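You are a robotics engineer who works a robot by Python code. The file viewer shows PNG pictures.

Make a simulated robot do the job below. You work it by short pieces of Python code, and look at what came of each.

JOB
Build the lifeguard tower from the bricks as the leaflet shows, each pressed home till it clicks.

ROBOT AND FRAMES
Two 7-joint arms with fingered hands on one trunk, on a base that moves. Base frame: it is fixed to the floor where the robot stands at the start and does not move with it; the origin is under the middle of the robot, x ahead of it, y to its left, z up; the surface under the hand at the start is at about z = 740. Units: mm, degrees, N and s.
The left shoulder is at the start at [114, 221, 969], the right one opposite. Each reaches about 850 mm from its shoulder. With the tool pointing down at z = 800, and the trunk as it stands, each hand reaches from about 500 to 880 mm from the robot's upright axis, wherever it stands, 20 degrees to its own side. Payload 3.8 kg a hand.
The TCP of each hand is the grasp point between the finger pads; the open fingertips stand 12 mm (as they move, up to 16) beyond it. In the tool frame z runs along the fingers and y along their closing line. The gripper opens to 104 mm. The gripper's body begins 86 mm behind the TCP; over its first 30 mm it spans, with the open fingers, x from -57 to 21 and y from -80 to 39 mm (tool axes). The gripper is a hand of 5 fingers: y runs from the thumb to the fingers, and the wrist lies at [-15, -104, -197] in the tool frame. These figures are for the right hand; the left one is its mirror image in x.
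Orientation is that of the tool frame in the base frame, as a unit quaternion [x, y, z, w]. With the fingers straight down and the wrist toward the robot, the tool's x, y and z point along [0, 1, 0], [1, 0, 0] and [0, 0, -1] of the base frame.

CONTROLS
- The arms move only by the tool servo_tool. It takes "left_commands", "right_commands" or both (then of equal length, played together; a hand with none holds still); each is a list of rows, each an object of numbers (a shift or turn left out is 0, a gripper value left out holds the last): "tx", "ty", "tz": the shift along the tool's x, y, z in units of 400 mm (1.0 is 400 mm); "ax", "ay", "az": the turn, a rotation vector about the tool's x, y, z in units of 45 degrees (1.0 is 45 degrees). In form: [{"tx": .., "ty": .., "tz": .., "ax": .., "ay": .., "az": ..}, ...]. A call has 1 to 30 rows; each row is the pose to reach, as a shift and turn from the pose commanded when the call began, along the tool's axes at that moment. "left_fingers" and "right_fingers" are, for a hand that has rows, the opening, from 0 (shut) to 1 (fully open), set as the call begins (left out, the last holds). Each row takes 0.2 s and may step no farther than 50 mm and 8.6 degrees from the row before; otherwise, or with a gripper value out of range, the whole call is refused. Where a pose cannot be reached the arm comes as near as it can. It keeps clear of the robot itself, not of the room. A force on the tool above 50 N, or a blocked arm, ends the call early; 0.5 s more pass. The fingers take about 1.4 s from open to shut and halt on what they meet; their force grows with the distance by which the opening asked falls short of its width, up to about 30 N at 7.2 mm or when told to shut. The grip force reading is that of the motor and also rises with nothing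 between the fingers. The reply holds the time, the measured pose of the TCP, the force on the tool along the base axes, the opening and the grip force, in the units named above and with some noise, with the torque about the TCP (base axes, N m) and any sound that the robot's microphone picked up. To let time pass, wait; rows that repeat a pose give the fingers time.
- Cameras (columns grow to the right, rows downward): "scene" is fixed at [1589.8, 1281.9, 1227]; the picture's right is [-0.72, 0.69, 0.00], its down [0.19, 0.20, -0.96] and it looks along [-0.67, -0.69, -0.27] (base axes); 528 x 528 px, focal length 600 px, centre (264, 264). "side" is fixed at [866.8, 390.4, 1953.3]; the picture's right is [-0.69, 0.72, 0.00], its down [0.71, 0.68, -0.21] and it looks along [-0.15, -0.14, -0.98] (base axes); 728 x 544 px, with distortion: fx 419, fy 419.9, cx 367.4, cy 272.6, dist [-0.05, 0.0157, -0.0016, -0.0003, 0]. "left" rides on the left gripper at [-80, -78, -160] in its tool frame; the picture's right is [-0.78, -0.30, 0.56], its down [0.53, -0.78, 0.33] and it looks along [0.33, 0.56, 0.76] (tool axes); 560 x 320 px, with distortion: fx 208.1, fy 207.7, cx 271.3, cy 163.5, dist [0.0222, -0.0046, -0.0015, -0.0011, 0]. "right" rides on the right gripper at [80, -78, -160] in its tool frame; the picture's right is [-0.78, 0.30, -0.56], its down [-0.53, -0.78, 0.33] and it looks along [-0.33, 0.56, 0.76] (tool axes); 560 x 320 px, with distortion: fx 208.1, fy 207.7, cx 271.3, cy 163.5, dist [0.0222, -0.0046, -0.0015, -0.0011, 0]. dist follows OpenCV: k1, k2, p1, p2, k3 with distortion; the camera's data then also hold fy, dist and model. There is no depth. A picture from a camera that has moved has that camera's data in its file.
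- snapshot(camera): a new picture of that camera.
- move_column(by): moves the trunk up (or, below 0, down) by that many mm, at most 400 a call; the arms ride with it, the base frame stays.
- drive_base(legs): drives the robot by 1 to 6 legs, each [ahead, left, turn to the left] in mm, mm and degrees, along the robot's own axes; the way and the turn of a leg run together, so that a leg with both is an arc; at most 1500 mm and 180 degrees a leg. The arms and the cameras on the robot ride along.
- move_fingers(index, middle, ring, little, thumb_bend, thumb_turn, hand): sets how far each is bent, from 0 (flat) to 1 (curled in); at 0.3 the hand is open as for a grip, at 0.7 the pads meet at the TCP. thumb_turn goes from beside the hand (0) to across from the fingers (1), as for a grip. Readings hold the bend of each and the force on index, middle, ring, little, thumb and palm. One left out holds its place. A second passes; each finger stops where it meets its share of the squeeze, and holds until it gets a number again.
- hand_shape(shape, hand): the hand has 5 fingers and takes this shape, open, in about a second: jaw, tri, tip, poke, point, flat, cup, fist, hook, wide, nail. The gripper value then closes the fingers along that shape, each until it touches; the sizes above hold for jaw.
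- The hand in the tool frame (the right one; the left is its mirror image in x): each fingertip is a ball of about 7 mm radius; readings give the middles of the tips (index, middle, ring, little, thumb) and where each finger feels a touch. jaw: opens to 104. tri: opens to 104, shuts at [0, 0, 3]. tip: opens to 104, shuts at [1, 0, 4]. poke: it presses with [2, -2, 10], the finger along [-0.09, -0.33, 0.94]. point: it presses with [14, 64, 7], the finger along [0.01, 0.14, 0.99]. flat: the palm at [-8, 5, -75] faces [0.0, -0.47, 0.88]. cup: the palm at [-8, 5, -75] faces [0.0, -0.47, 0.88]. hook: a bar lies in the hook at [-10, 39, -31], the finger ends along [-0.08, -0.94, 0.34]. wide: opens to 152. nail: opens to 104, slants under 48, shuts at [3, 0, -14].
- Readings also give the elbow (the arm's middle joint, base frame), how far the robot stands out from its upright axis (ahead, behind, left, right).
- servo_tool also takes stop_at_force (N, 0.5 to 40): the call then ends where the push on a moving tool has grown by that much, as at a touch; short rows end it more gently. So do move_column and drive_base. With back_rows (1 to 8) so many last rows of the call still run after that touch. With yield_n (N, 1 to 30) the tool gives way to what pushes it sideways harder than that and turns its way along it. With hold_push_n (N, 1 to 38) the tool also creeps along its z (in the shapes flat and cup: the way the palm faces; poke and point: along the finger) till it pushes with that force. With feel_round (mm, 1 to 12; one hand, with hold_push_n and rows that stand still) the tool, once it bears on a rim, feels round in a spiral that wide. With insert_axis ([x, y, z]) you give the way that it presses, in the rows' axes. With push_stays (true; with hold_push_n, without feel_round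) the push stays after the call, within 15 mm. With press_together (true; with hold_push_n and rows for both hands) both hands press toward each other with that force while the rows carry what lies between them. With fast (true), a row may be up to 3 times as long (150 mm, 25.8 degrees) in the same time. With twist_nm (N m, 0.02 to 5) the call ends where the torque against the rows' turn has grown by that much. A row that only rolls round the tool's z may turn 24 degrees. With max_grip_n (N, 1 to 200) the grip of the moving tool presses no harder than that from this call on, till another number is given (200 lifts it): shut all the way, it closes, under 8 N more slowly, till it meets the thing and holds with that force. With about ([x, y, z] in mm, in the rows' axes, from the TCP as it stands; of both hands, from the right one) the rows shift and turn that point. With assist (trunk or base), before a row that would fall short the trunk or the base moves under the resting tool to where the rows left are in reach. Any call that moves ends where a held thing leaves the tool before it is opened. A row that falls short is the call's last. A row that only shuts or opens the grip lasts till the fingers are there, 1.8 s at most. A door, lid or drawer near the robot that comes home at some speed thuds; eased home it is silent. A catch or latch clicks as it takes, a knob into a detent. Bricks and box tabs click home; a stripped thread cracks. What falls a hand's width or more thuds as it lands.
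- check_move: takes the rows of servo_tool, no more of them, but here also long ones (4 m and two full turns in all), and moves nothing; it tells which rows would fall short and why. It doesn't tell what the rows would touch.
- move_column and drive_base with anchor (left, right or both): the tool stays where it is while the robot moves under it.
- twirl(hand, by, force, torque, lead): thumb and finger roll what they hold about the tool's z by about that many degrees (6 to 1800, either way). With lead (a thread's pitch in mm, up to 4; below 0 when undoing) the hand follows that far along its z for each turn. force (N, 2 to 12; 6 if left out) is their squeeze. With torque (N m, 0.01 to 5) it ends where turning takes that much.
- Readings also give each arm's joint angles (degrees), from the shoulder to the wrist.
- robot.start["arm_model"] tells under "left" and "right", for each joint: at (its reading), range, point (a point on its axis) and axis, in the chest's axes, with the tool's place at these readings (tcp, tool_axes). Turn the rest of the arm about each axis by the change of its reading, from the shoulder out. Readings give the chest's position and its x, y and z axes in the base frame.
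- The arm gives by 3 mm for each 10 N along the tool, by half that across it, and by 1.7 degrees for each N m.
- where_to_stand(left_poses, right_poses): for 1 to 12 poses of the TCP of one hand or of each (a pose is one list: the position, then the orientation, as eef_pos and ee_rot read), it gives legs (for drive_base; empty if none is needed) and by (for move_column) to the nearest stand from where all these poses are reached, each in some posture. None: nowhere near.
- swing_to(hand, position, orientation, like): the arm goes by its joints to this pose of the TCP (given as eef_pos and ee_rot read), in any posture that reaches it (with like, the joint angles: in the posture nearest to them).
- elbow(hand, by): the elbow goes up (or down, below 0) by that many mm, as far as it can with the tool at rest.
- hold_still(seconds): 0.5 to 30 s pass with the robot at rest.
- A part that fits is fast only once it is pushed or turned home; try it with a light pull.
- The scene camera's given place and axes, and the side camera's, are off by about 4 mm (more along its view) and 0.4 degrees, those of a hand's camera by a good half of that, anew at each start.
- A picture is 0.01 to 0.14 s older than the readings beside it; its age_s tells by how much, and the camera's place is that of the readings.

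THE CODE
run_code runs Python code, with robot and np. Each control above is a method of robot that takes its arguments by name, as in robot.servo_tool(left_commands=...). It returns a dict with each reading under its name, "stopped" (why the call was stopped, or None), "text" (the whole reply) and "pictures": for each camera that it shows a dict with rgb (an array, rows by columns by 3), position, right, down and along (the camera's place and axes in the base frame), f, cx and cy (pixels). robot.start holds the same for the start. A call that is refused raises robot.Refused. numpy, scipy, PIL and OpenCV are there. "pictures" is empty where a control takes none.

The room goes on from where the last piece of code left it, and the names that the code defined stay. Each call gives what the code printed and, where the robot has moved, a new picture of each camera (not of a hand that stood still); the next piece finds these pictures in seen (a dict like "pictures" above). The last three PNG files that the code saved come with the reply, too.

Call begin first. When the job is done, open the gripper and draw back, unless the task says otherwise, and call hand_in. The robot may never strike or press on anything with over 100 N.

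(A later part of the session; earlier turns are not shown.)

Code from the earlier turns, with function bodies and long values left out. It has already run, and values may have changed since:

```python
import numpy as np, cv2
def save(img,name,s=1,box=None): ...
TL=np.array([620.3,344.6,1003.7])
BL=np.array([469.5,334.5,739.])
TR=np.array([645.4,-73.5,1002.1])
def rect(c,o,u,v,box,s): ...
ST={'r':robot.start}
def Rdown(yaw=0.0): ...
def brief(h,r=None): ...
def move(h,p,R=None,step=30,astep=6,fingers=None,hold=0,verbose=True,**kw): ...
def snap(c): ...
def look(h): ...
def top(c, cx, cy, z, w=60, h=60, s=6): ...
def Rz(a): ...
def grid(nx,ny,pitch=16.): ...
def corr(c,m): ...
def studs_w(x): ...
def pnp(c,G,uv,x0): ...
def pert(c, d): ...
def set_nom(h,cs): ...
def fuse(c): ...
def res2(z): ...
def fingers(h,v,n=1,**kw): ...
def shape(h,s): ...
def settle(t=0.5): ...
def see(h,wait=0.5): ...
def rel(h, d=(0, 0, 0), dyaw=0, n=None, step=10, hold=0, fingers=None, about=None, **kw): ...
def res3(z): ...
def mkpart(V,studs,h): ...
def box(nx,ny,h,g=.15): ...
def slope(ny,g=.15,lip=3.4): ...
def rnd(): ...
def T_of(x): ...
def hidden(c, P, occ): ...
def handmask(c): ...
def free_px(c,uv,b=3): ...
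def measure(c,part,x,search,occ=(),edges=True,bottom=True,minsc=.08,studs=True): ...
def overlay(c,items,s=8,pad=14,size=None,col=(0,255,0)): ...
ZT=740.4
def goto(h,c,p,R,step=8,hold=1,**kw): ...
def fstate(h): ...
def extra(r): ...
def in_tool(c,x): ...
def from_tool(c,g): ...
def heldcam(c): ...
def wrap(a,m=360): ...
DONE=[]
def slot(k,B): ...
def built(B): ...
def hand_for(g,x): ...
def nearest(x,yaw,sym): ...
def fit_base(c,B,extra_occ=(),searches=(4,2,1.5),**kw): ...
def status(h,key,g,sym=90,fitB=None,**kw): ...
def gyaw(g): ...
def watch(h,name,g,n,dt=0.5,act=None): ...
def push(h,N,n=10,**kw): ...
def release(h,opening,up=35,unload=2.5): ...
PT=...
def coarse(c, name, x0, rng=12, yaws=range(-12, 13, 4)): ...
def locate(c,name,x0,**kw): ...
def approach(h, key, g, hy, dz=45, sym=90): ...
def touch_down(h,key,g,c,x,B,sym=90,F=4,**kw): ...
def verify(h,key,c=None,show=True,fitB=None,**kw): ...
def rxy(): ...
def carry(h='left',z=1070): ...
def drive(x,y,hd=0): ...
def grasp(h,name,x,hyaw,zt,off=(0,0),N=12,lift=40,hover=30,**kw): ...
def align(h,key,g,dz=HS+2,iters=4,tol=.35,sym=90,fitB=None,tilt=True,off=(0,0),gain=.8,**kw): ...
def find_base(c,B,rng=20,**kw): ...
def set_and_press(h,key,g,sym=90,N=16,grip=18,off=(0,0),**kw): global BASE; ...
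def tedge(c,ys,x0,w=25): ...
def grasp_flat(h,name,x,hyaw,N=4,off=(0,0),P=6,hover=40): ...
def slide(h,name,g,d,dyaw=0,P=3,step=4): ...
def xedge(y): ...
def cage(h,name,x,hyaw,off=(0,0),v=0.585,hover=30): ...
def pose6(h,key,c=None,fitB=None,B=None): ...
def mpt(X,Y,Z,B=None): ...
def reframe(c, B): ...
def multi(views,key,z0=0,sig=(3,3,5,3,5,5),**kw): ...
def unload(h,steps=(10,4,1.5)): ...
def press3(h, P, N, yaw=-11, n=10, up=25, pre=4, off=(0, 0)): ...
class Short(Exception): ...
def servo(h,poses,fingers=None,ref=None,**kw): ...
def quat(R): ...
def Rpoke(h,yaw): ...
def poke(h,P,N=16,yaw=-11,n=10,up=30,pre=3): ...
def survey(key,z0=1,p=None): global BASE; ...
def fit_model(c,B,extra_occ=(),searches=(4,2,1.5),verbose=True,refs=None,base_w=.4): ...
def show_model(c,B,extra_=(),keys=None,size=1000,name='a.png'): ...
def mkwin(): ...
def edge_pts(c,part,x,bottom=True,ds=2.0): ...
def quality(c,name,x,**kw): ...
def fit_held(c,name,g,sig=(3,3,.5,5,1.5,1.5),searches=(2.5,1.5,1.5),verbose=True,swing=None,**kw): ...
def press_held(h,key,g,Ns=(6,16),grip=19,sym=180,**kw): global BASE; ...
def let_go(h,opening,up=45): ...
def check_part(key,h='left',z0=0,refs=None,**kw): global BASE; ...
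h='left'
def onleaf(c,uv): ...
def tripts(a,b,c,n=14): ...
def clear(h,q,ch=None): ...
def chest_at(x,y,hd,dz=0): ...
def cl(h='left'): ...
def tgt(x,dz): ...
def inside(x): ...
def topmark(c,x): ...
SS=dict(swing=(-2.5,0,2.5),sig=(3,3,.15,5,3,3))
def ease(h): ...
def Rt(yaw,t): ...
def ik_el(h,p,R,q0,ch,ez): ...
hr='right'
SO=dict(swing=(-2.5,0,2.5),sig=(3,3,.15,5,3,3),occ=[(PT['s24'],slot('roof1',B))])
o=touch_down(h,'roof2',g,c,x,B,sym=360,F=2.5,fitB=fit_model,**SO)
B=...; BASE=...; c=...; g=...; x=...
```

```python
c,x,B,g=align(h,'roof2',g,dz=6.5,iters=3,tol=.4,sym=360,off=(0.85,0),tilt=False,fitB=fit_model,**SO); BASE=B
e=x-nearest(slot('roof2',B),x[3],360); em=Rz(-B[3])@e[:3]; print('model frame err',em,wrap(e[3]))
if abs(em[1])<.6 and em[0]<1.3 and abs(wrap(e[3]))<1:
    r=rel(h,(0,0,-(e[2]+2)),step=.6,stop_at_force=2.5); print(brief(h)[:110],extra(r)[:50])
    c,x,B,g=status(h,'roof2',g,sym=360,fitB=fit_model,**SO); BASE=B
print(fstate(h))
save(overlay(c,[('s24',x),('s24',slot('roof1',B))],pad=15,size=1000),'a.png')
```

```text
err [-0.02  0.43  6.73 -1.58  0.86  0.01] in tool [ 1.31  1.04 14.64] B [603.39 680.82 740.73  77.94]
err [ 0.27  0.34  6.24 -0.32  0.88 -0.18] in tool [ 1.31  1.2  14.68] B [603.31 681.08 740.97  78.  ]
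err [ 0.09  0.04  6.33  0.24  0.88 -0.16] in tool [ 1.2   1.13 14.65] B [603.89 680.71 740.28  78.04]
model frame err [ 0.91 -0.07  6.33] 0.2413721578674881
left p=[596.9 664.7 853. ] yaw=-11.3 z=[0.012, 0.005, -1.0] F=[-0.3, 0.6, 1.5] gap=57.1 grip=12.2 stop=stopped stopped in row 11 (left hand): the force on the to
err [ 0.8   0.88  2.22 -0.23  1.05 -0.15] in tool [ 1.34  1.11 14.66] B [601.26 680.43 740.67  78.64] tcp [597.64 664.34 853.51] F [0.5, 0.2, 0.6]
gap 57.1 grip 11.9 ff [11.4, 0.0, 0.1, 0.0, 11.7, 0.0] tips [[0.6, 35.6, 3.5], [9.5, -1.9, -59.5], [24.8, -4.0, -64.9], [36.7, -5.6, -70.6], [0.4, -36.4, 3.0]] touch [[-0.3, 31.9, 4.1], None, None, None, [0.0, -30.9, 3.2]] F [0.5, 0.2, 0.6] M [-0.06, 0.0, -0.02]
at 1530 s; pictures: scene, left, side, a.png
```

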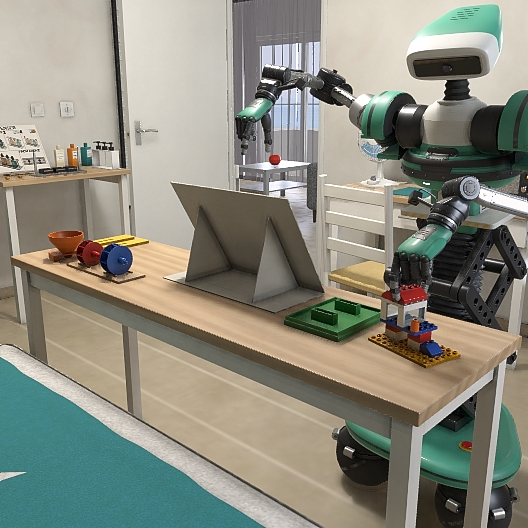

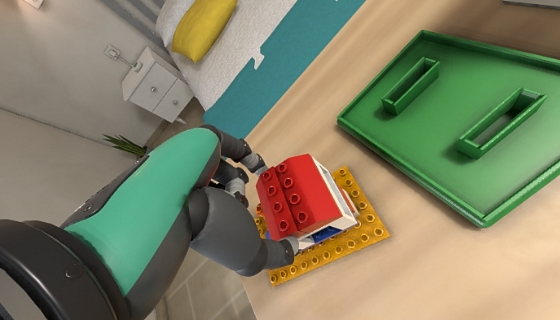

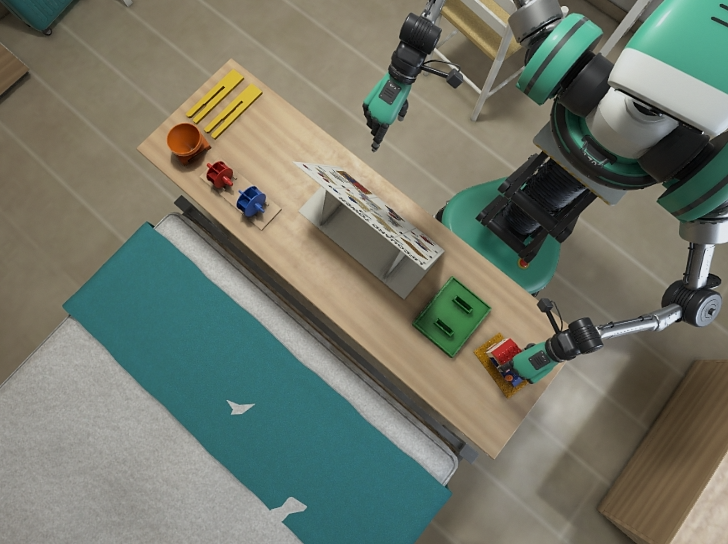

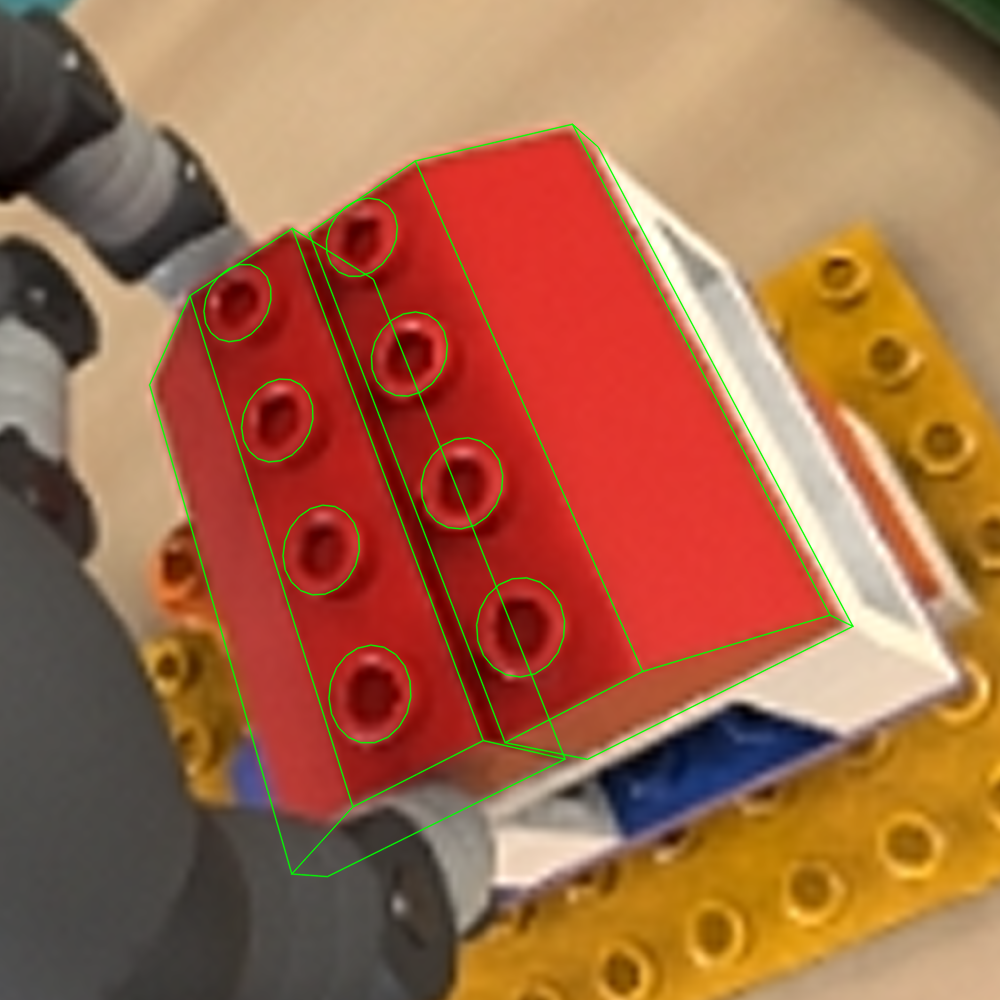

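```python
txt=''
for f,gr in [(7,12),(16,20),(22,24),(25,27),(29,200)]:
    r=push(h,f,8,max_grip_n=gr); txt+=r['text']; print('   ',fstate(h))
    tips=np.array(ST['r'][h+'_fingertips'])
    if 'click' in txt or r['stopped'] or abs(tips[0,0])>7: break
c=see(h); x=fit_held(c,'s24',g,sig=(3,3,1.5,5,1,1),searches=(4,2,1.5)); print(in_tool(c,x)[0])
B=fit_model(c,BASE,[(PT['s24'],x)],searches=(6,2.5,1.5)); BASE=B; print(x-nearest(slot('roof2',B),x[3],360))
save(overlay(c,[('s24',slot('roof2',B)),('s24',slot('roof1',B))],pad=15,size=1000),'a.png')
```

```text
push 7 left p=[598.6 663.8 852.3] yaw=-11.3 z=[0.015, 0.004, -1.0] F=[-1.3, 0.6, 7.8] gap=57.2 grip=12.1 stop=None | 
    gap 57.2 grip 12.1 ff [11.5, 0.1, 0.0, 0.1, 12.7, 0.0] tips [[0.6, 35.6, 3.5], [9.5, -1.9, -59.5], [24.8, -4.0, -64.9], [36.7, -5.6, -70.6], [-0.3, -37.6, 4.0]] touch [[0.0, 32.2, 4.3], None, None, None, [-0.4, -31.2, 3.3]] F [-1.3, 0.6, 7.8] M [-0.03, 0.04, -0.02]
push 16 left p=[597.1 663.  851.7] yaw=-11.3 z=[0.02, 0.004, -1.0] F=[-1.8, 0.3, 15.4] gap=55.6 grip=20.1 stop=None | 
    gap 55.6 grip 20.1 ff [17.5, 0.1, 0.0, 0.0, 19.1, 0.0] tips [[1.0, 36.1, 4.2], [9.5, -1.9, -59.5], [24.8, -4.0, -64.9], [36.7, -5.6, -70.6], [-0.4, -35.5, 3.2]] touch [[1.9, 31.8, 4.1], None, None, None, [0.0, -31.3, 3.3]] F [-1.8, 0.3, 15.4] M [0.03, 0.1, -0.04]
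push 22 left p=[598.1 663.8 848.4] yaw=-11.4 z=[0.024, 0.002, -1.0] F=[-2.0, -0.7, 20.6] gap=53.4 grip=24.6 stop=None | 
    gap 53.4 grip 24.6 ff [22.9, 0.0, 0.0, 0.0, 24.7, 0.0] tips [[1.0, 36.1, 4.2], [9.5, -1.9, -59.5], [24.8, -4.0, -64.9], [36.7, -5.6, -70.6], [0.2, -36.2, 1.9]] touch [[1.3, 31.7, 4.2], None, None, None, [0.2, -30.7, 1.9]] F [-2.0, -0.7, 20.6] M [0.01, 0.04, -0.03]
push 25 left p=[598.4 663.5 848.3] yaw=-11.2 z=[0.022, 0.002, -1.0] F=[-1.8, 1.2, 23.8] gap=53.2 grip=26.9 stop=None | 
    gap 53.2 grip 26.9 ff [25.6, 0.0, 0.0, 0.0, 27.1, 0.1] tips [[-0.1, 35.9, 4.2], [9.5, -1.9, -59.5], [24.8, -4.0, -64.9], [36.7, -5.6, -70.6], [0.2, -36.2, 1.9]] touch [[-0.4, 32.0, 4.7], None, None, None, [-0.1, -31.8, 4.0]] F [-1.8, 1.2, 23.8] M [0.0, 0.14, 0.04]
push 29 left p=[599.1 663.3 846.4] yaw=-11.1 z=[0.025, 0.005, -1.0] F=[-2.6, 2.4, 30.1] gap=52.4 grip=29.9 stop=None | heard: click
    gap 52.4 grip 29.9 ff [28.3, 0.0, 0.0, 0.1, 31.3, 0.1] tips [[-0.1, 35.9, 4.2], [9.5, -1.9, -59.5], [24.8, -4.0, -64.9], [36.7, -5.6, -70.6], [0.2, -36.2, 1.9]] touch [[0.1, 31.1, 3.4], None, None, None, [0.2, -30.3, 2.2]] F [-2.6, 2.4, 30.1] M [0.04, 0.24, 0.11]
s24 [600.93 665.13 834.63  78.25   0.38  -0.2 ] studs [4] edges [109] mad 0.38
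[ 1.62  1.17 11.81]
model [602.62 680.07 740.59  78.66   0.09   0.17] [17, 0, 0, 0, 0, 4] [0, 15, 16, 35, 3, 109] mad 0.46
[ 1.18  0.89 -1.95 -0.41  0.29 -0.37]
at 1540 s; pictures: scene, right, left, side, a.png
```

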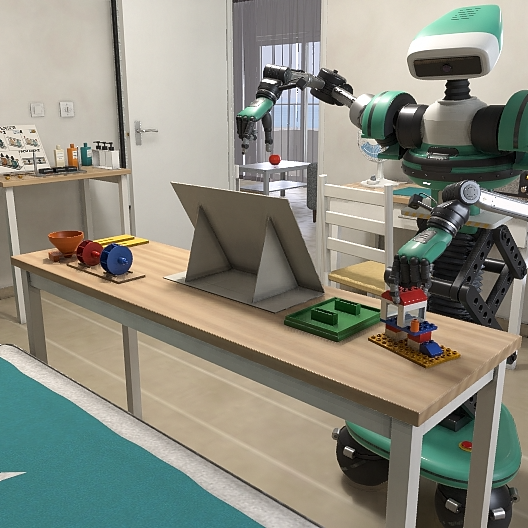

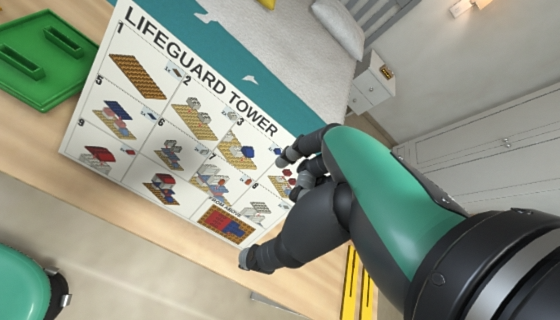

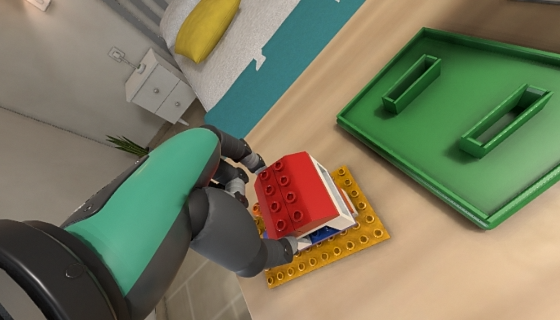

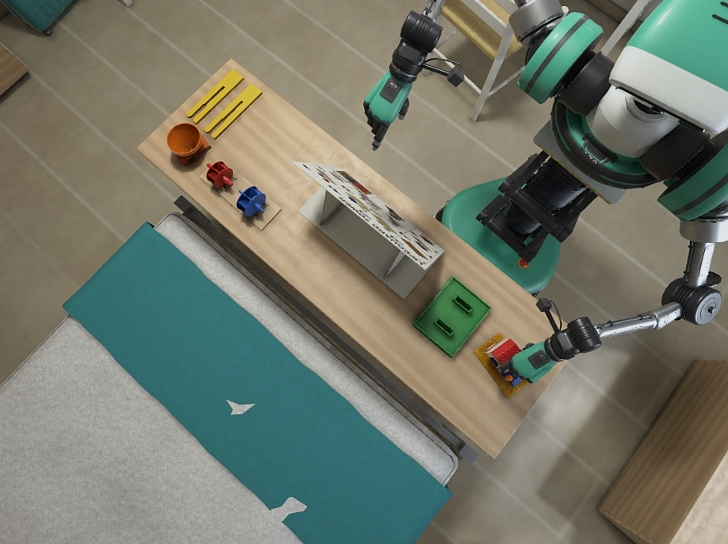

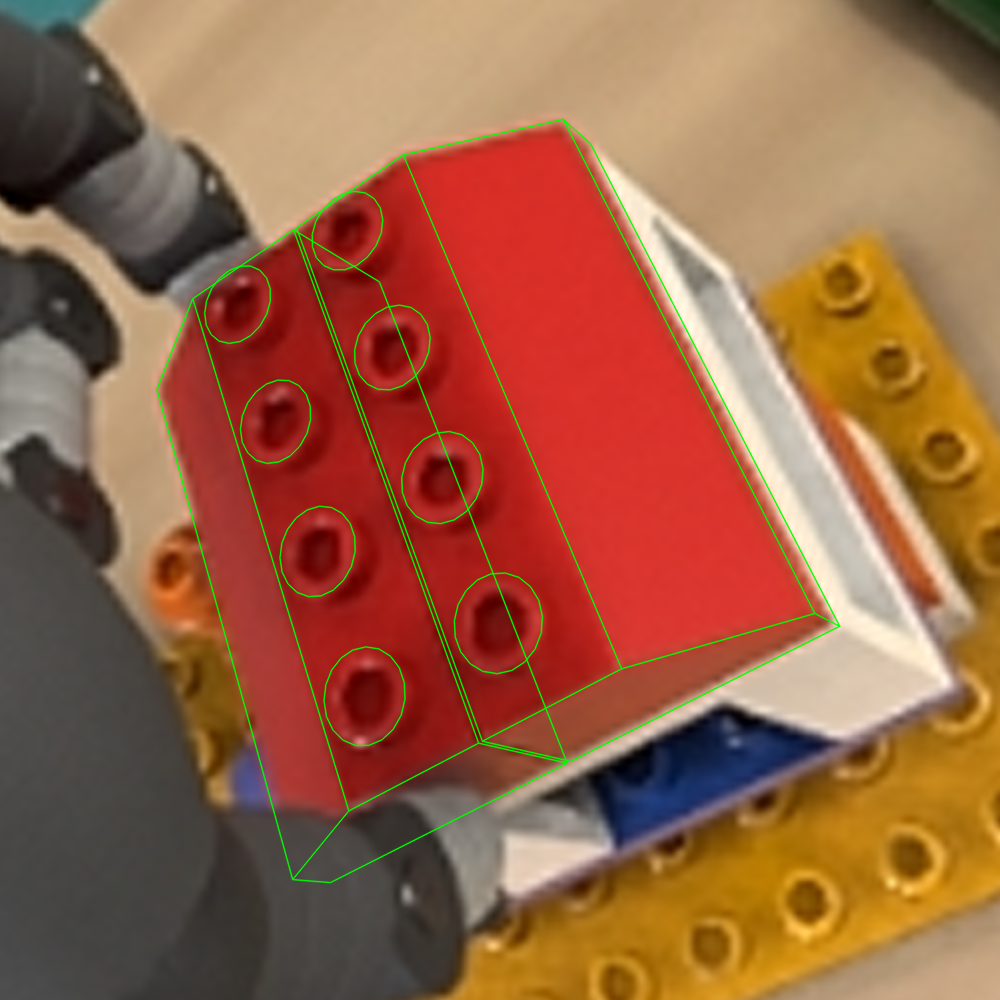

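```python
push(h,22,5,max_grip_n=25); ease(h); r=fingers(h,0.78,4); print(fstate(h),extra(r))
r=rel(h,(0,0,55),step=5,stop_at_force=4); print(brief(h),extra(r))
DONE.append('roof2')
move(h,[615,720,925],Rdown(-11),hold=1,verbose=False,stop_at_force=5)
c=see(h); BASE=fit_model(c,BASE,refs=['deck','win1','win2','ceil','roof1'],searches=(7,3,1.5)); V=[(c,BASE)]
move(h,[580,810,925],Rdown(-11),verbose=False,stop_at_force=5)
move(h,[570,810,815],Rdown(-11),step=15,hold=1,verbose=False,stop_at_force=5)
c=see(h); BASE=fit_model(c,BASE,refs=['deck','win1','win2','ceil','roof1'],searches=(7,3,1.5)); V.append((c,BASE))
for k in ['roof1','roof2','ceil','orange','deck','sl']: multi(V,k,0,sig=(.5,.5,5,2,3,3),minsc=.05)
save(c['rgb'],'a.png',5,box=(290,0,560,250))
```

```text
push 22 left p=[599.1 663.5 846.6] yaw=-11.3 z=[0.022, 0.002, -1.0] F=[-2.1, 1.7, 22.7] gap=51.7 grip=25.2 stop=None | 
push 15 left p=[599.1 664.  847.1] yaw=-11.2 z=[0.019, 0.002, -1.0] F=[0.0, 1.6, 15.3] gap=54.3 grip=19.8 stop=None | 
push 8 left p=[599.9 664.  847.3] yaw=-11.2 z=[0.014, 0.001, -1.0] F=[1.1, -0.6, 9.0] gap=57.2 grip=12.6 stop=None | 
push 3 left p=[598.9 664.6 847.7] yaw=-11.2 z=[0.013, 0.003, -1.0] F=[-0.1, 0.1, 2.3] gap=60.4 grip=7.0 stop=None | 
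push 1.5 left p=[599.3 664.9 847.9] yaw=-11.2 z=[0.012, 0.005, -1.0] F=[0.6, -0.3, 2.3] gap=60.7 grip=4.9 stop=None | 
gap 60.7 grip 4.9 ff [4.6, 0.0, 0.0, 0.0, 4.6, 0.1] tips [[0.7, 37.5, 3.6], [8.3, -1.9, -57.7], [24.8, -4.0, -63.9], [36.2, -5.8, -70.2], [-0.3, -37.1, 3.8]] touch [[0.2, 32.1, 4.1], None, None, None, [0.3, -31.2, 3.0]] F [0.6, -0.3, 2.3] M [0.0, -0.02, 0.03]
gap 83.1 grip 0.1 ff [0.1, 0.0, 0.0, 0.0, 0.1, 0.1] tips [[-0.4, 47.9, 4.2], [9.2, -3.6, -48.7], [25.1, -6.8, -55.3], [35.7, -8.8, -62.4], [0.0, -47.6, 2.5]] touch None F [-0.3, -0.9, 0.1] M [0.0, -0.01, 0.0] 
left p=[599.5 665.  902.8] yaw=-11.1 z=[0.009, 0.005, -1.0] F=[-0.5, 0.3, -0.1] gap=83.1 grip=0.1 stop=None 
model [602.96 680.45 740.52  78.59  -0.01   0.14] [19, 3, 0, 0, 0, 4] [0, 56, 28, 24, 0, 106] mad 0.29
model [602.91 680.79 740.38  78.52  -0.21   0.28] [26, 9, 0, 0, 0, 0] [0, 72, 50, 34, 32, 30] mad 0.4
roof1 model frame (X,Y,Z,yaw,tiltX,tiltY) [-0.1  -0.05 -0.11  0.06  0.14  0.67]
roof2 model frame (X,Y,Z,yaw,tiltX,tiltY) [-0.33  0.01 -0.12 -0.25  0.32  0.25]
ceil model frame (X,Y,Z,yaw,tiltX,tiltY) [ 0.69 -0.18 -1.31 -0.99  2.13  1.03]
orange model frame (X,Y,Z,yaw,tiltX,tiltY) [-0.15  0.09  0.37 -0.   -0.27 -0.66]
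deck model frame (X,Y,Z,yaw,tiltX,tiltY) [-0.01 -0.49 -0.12 -0.29 -0.86  0.7 ]
sl model frame (X,Y,Z,yaw,tiltX,tiltY) [ 0.04 -0.13 -0.26  0.27 -0.32 -0.04]
at 1564 s; pictures: scene, right, left, side, a.png
```

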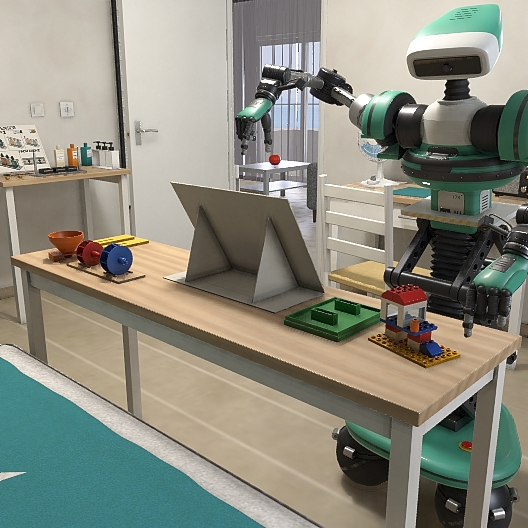

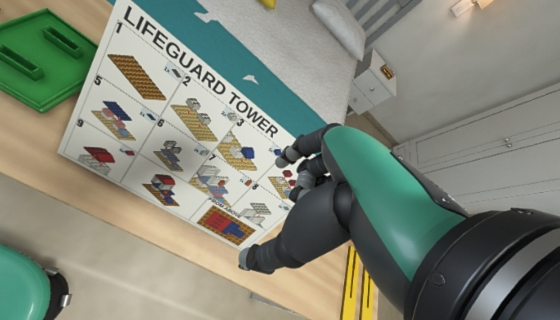

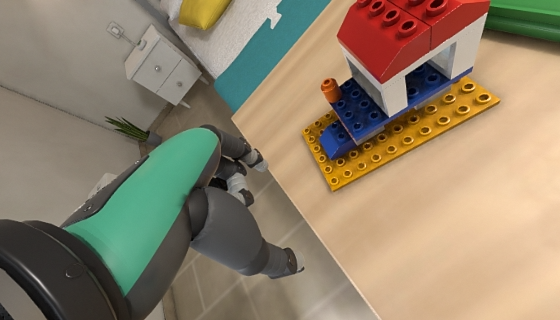

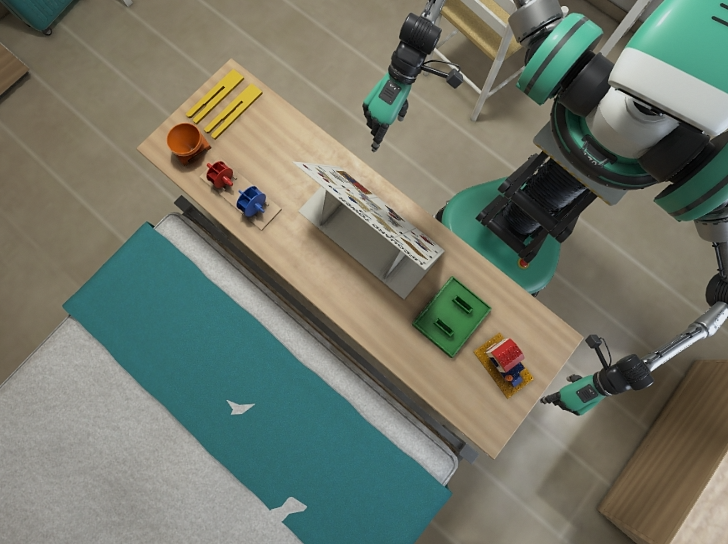

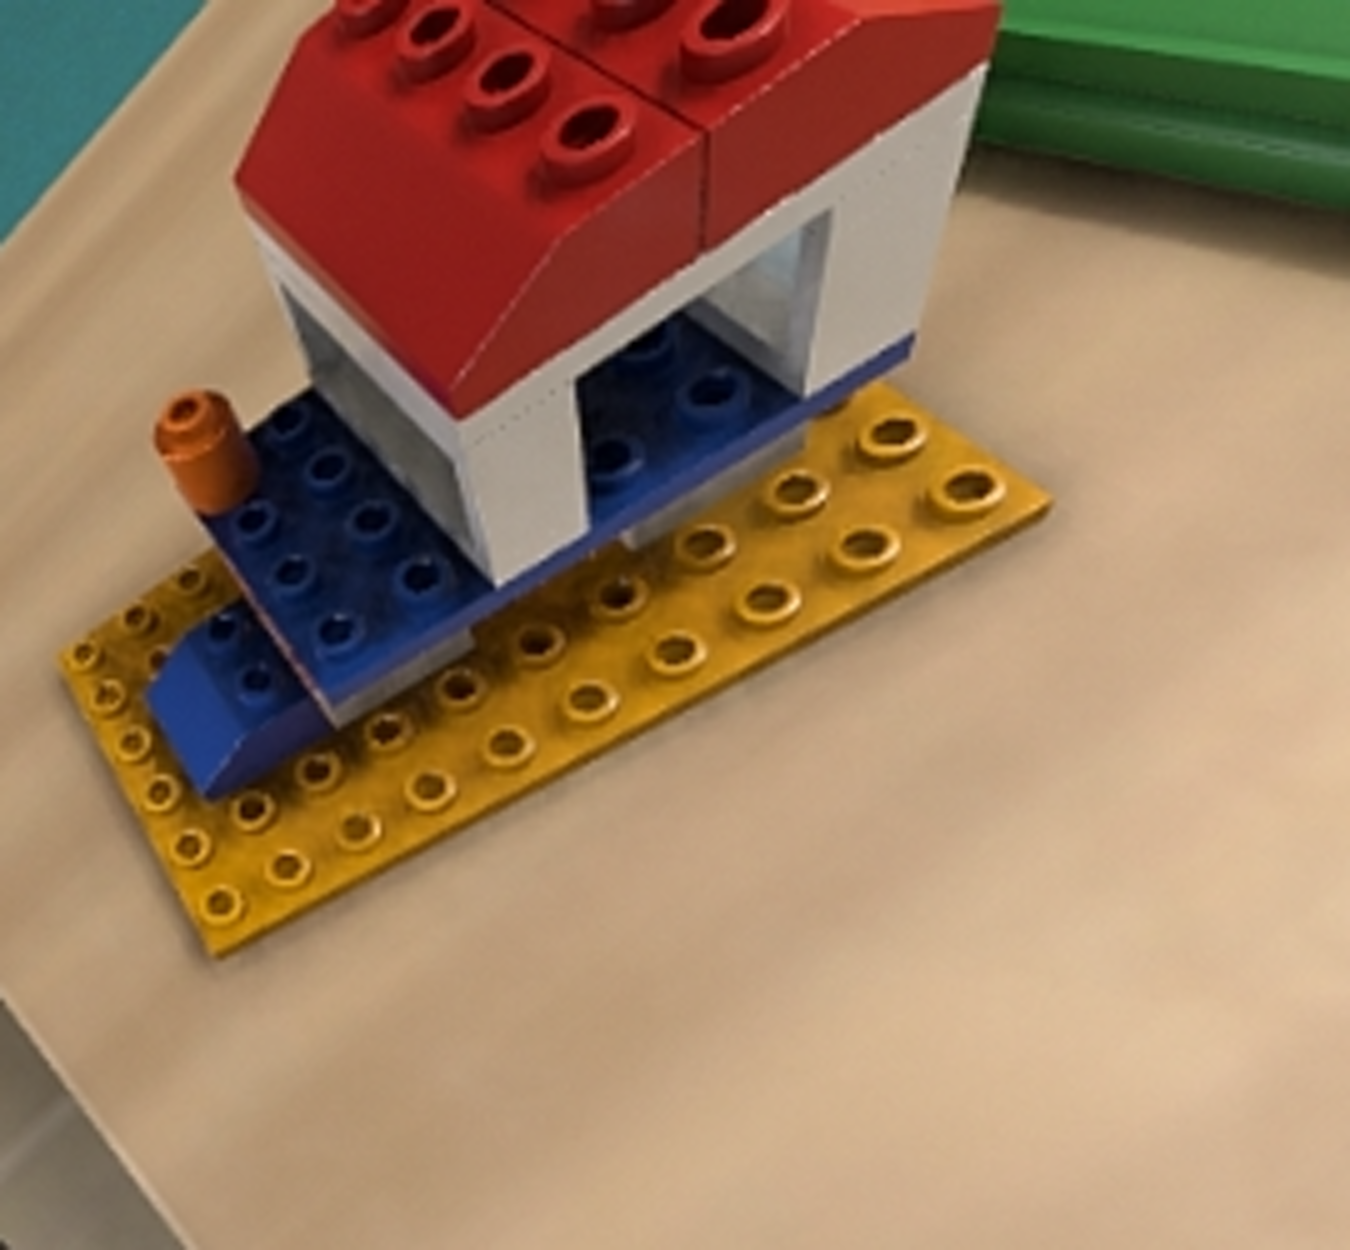

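```python
move(h,[570,810,960],Rdown(-11),step=20,verbose=False,stop_at_force=5)
move(h,[690,720,975],Rdown(-11),step=20,hold=1,verbose=False,stop_at_force=5)
c=see(h); BASE=fit_model(c,BASE,searches=(6,2.5,1.5))
ex=Rz(BASE[3])@[1.,0,0]; ey=Rz(BASE[3])@[0,1.,0]
save(rect(c,np.r_[BASE[:2],ZT+55],ex,-ey,(-110,-75,110,75),4.5),'a.png')
move(hr,[440,-20,930],Rdown(5),step=20,hold=1,stop_at_force=5); print(cl(hr))
cr=see(hr); u=(TR-TL)/np.linalg.norm(TR-TL); v=(BL-TL)/np.linalg.norm(BL-TL)
save(rect(cr,TL,u,v,(130,110,425,310),5),'b.png')
```

```text
model [602.24 679.53 740.57  78.74   0.05   0.07] [15, 7, 0, 0, 0, 4, 4] [0, 42, 0, 0, 0, 113, 117] mad 0.28
right p=[439.6 -18.1 928.2] yaw=5.3 z=[-0.003, -0.003, -1.0] F=[0.1, -0.1, 1.4] gap=83.6 grip=0.0 stop=None
[ 48. 118. -58. 119. 102. -31.  -0.] {'upper': 535, 'fore': 328, 'hand': 140, 'cam': 277} elbow [  30.  -41. 1246.]
at 1585 s; pictures: scene, right, left, side, a.png, b.png
```

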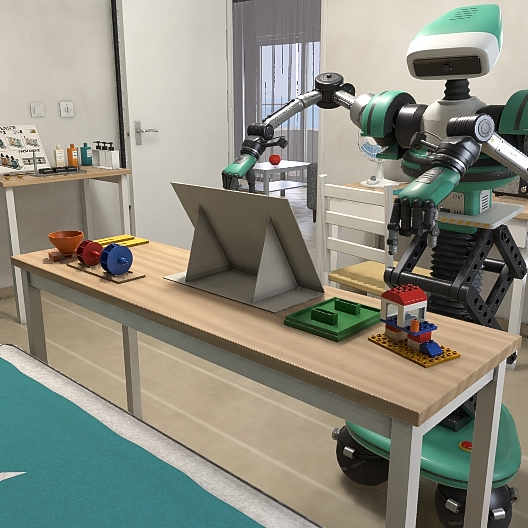

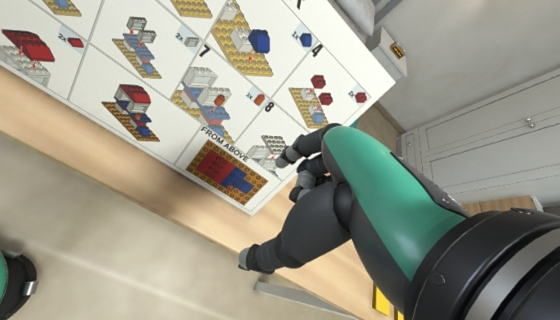

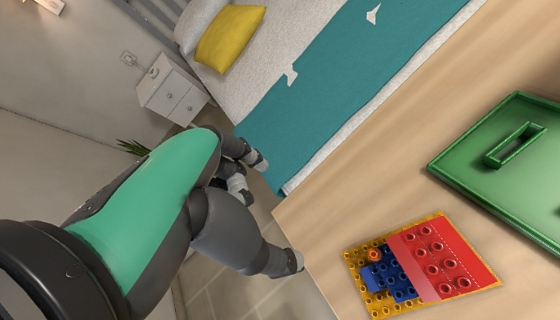

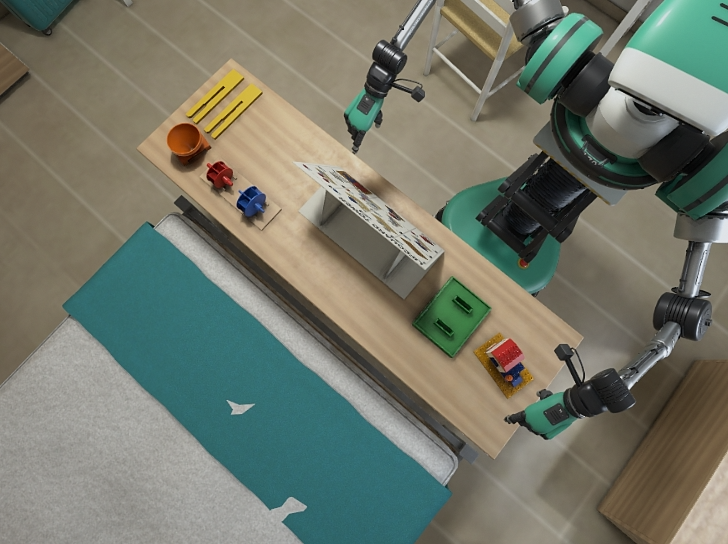

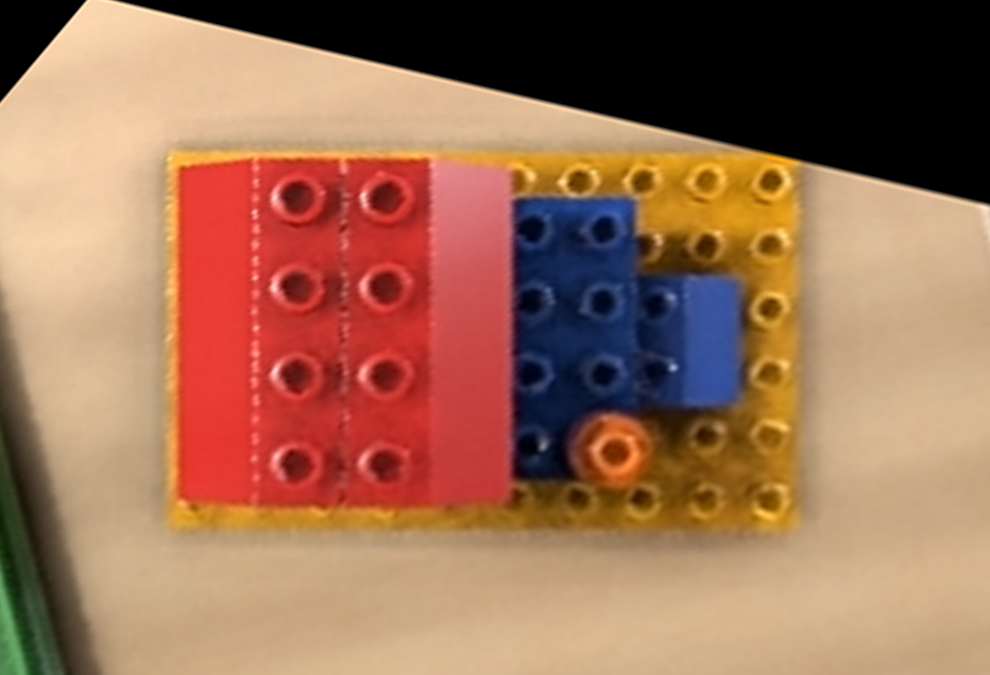

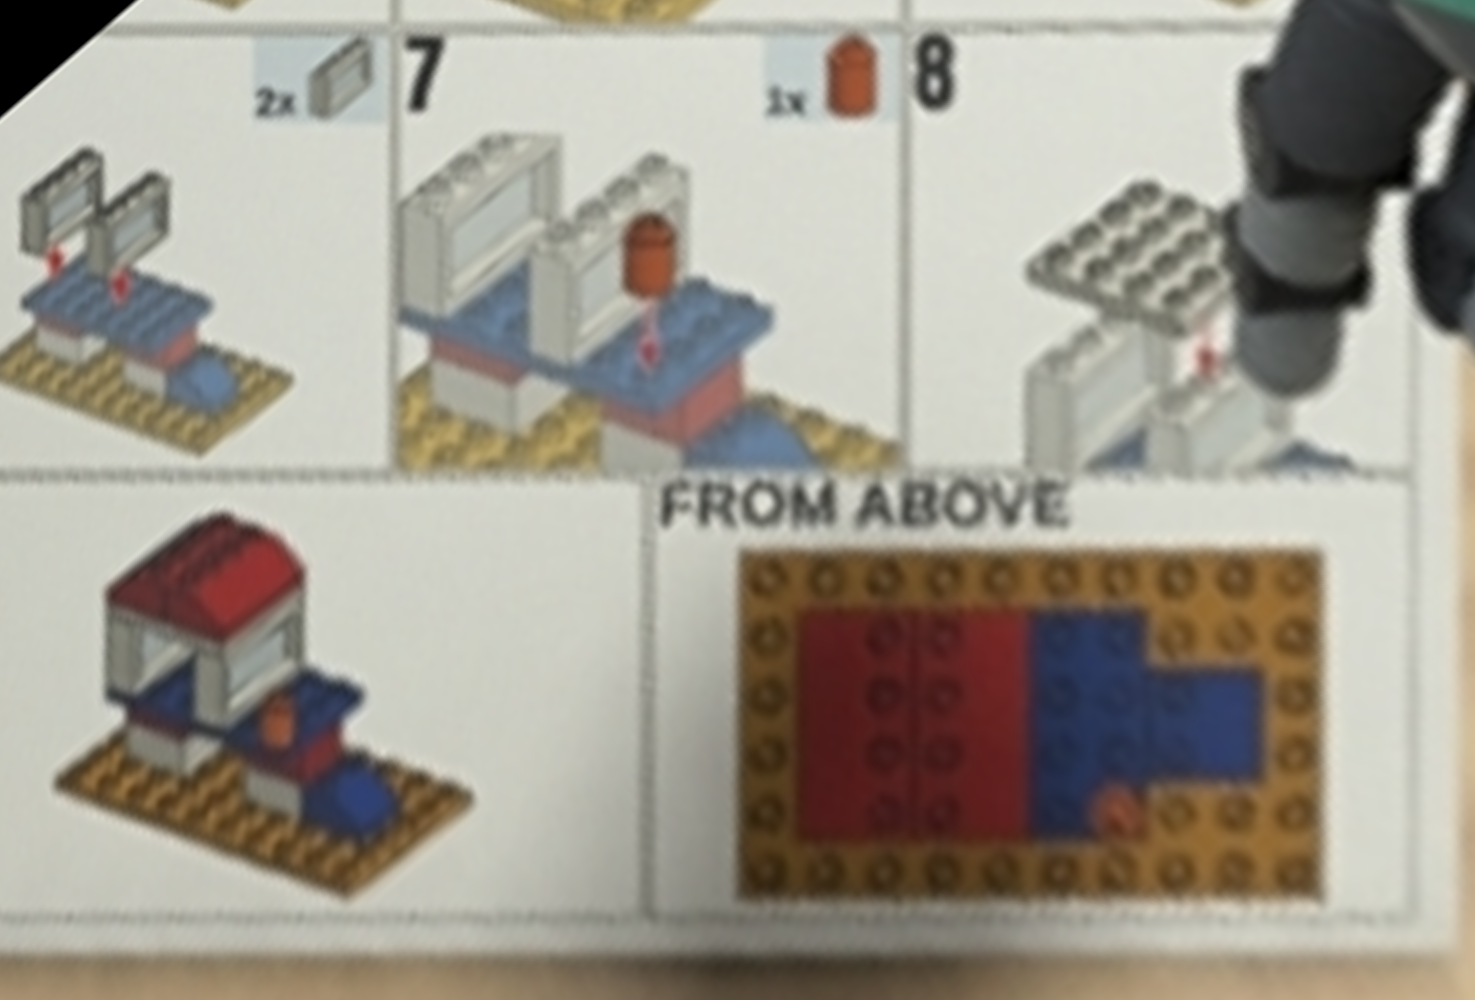

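```python
move(hr,[420,40,1090],Rdown(5),step=20,fingers=1.0,stop_at_force=6)
move(h,[480,760,1070],Rdown(0),step=20,fingers=1.0,stop_at_force=6)
r=settle(2.0); print(extra(r))
sd=snap('side'); s0=robot.start['pictures']['side']
save(np.vstack([top(s0,640,100,ZT,780,270,.9),top(sd,640,100,ZT,780,270,.9)]),'a.png')
sc=snap('scene'); save(sc['rgb'],'b.png',6,box=(340,265,500,385))
```

```text
right p=[ 419.4   38.7 1092.2] yaw=4.8 z=[0.007, 0.002, -1.0] F=[0.4, -0.7, 0.1] gap=100.0 grip=0.0 stop=None
left p=[ 480.1  760.2 1070.7] yaw=-0.1 z=[-0.001, 0.007, -1.0] F=[0.2, -0.3, 0.0] gap=97.3 grip=0.1 stop=None
at 1606 s; pictures: scene, right, left, side, a.png, b.png
```

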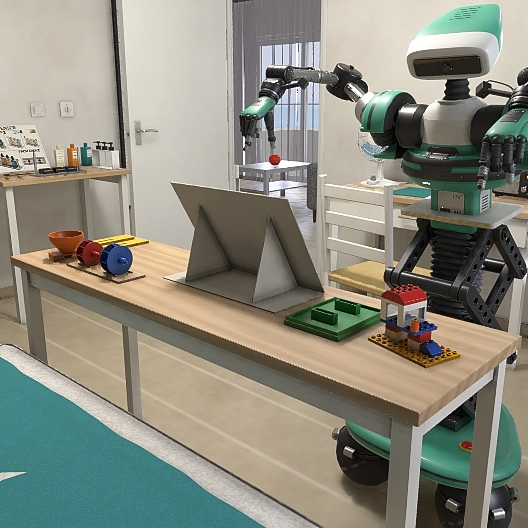

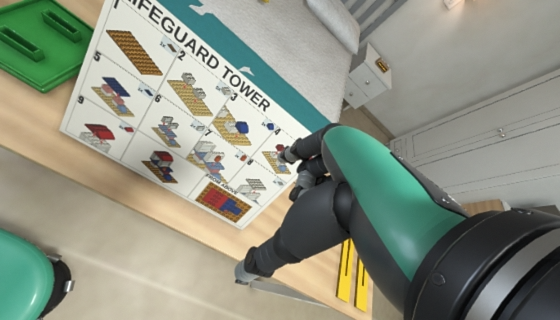

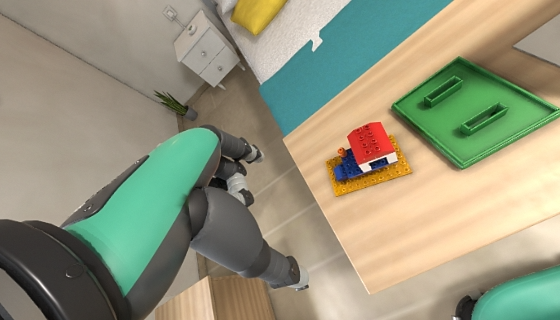

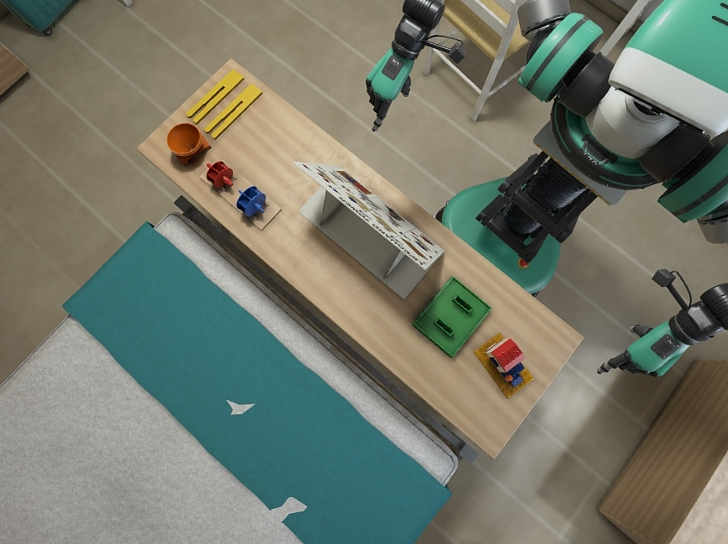

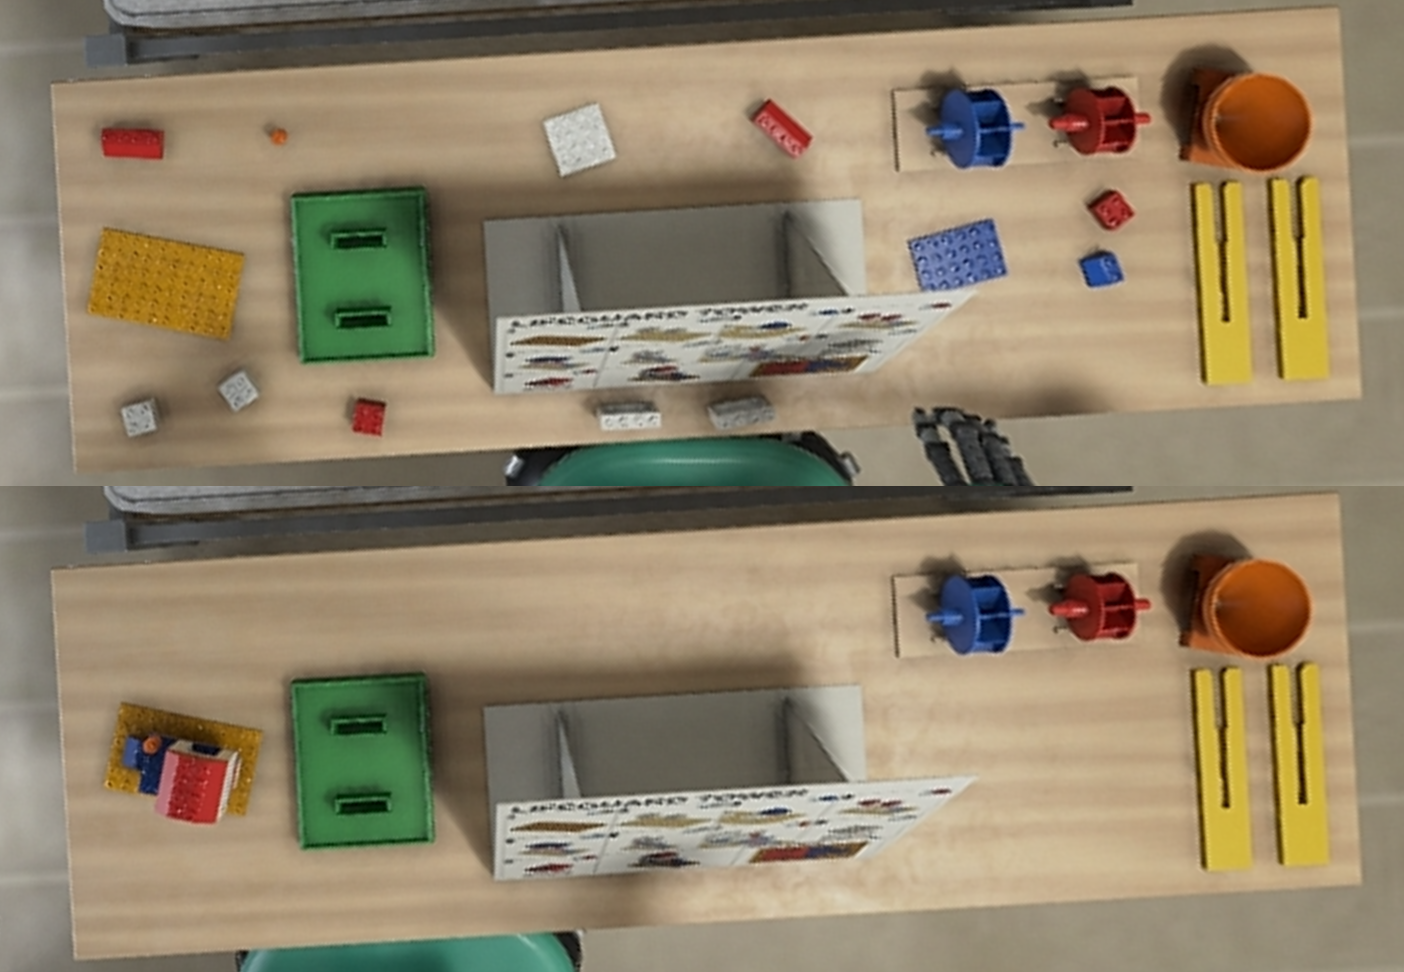

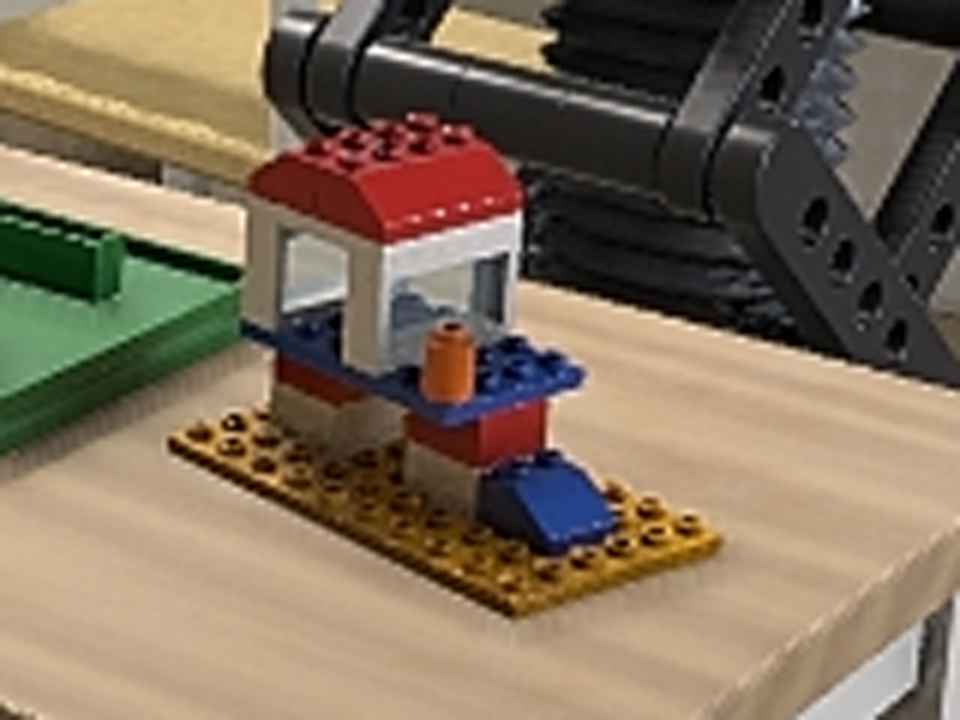

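Request:
hand_in()

```text
Handed in.
```

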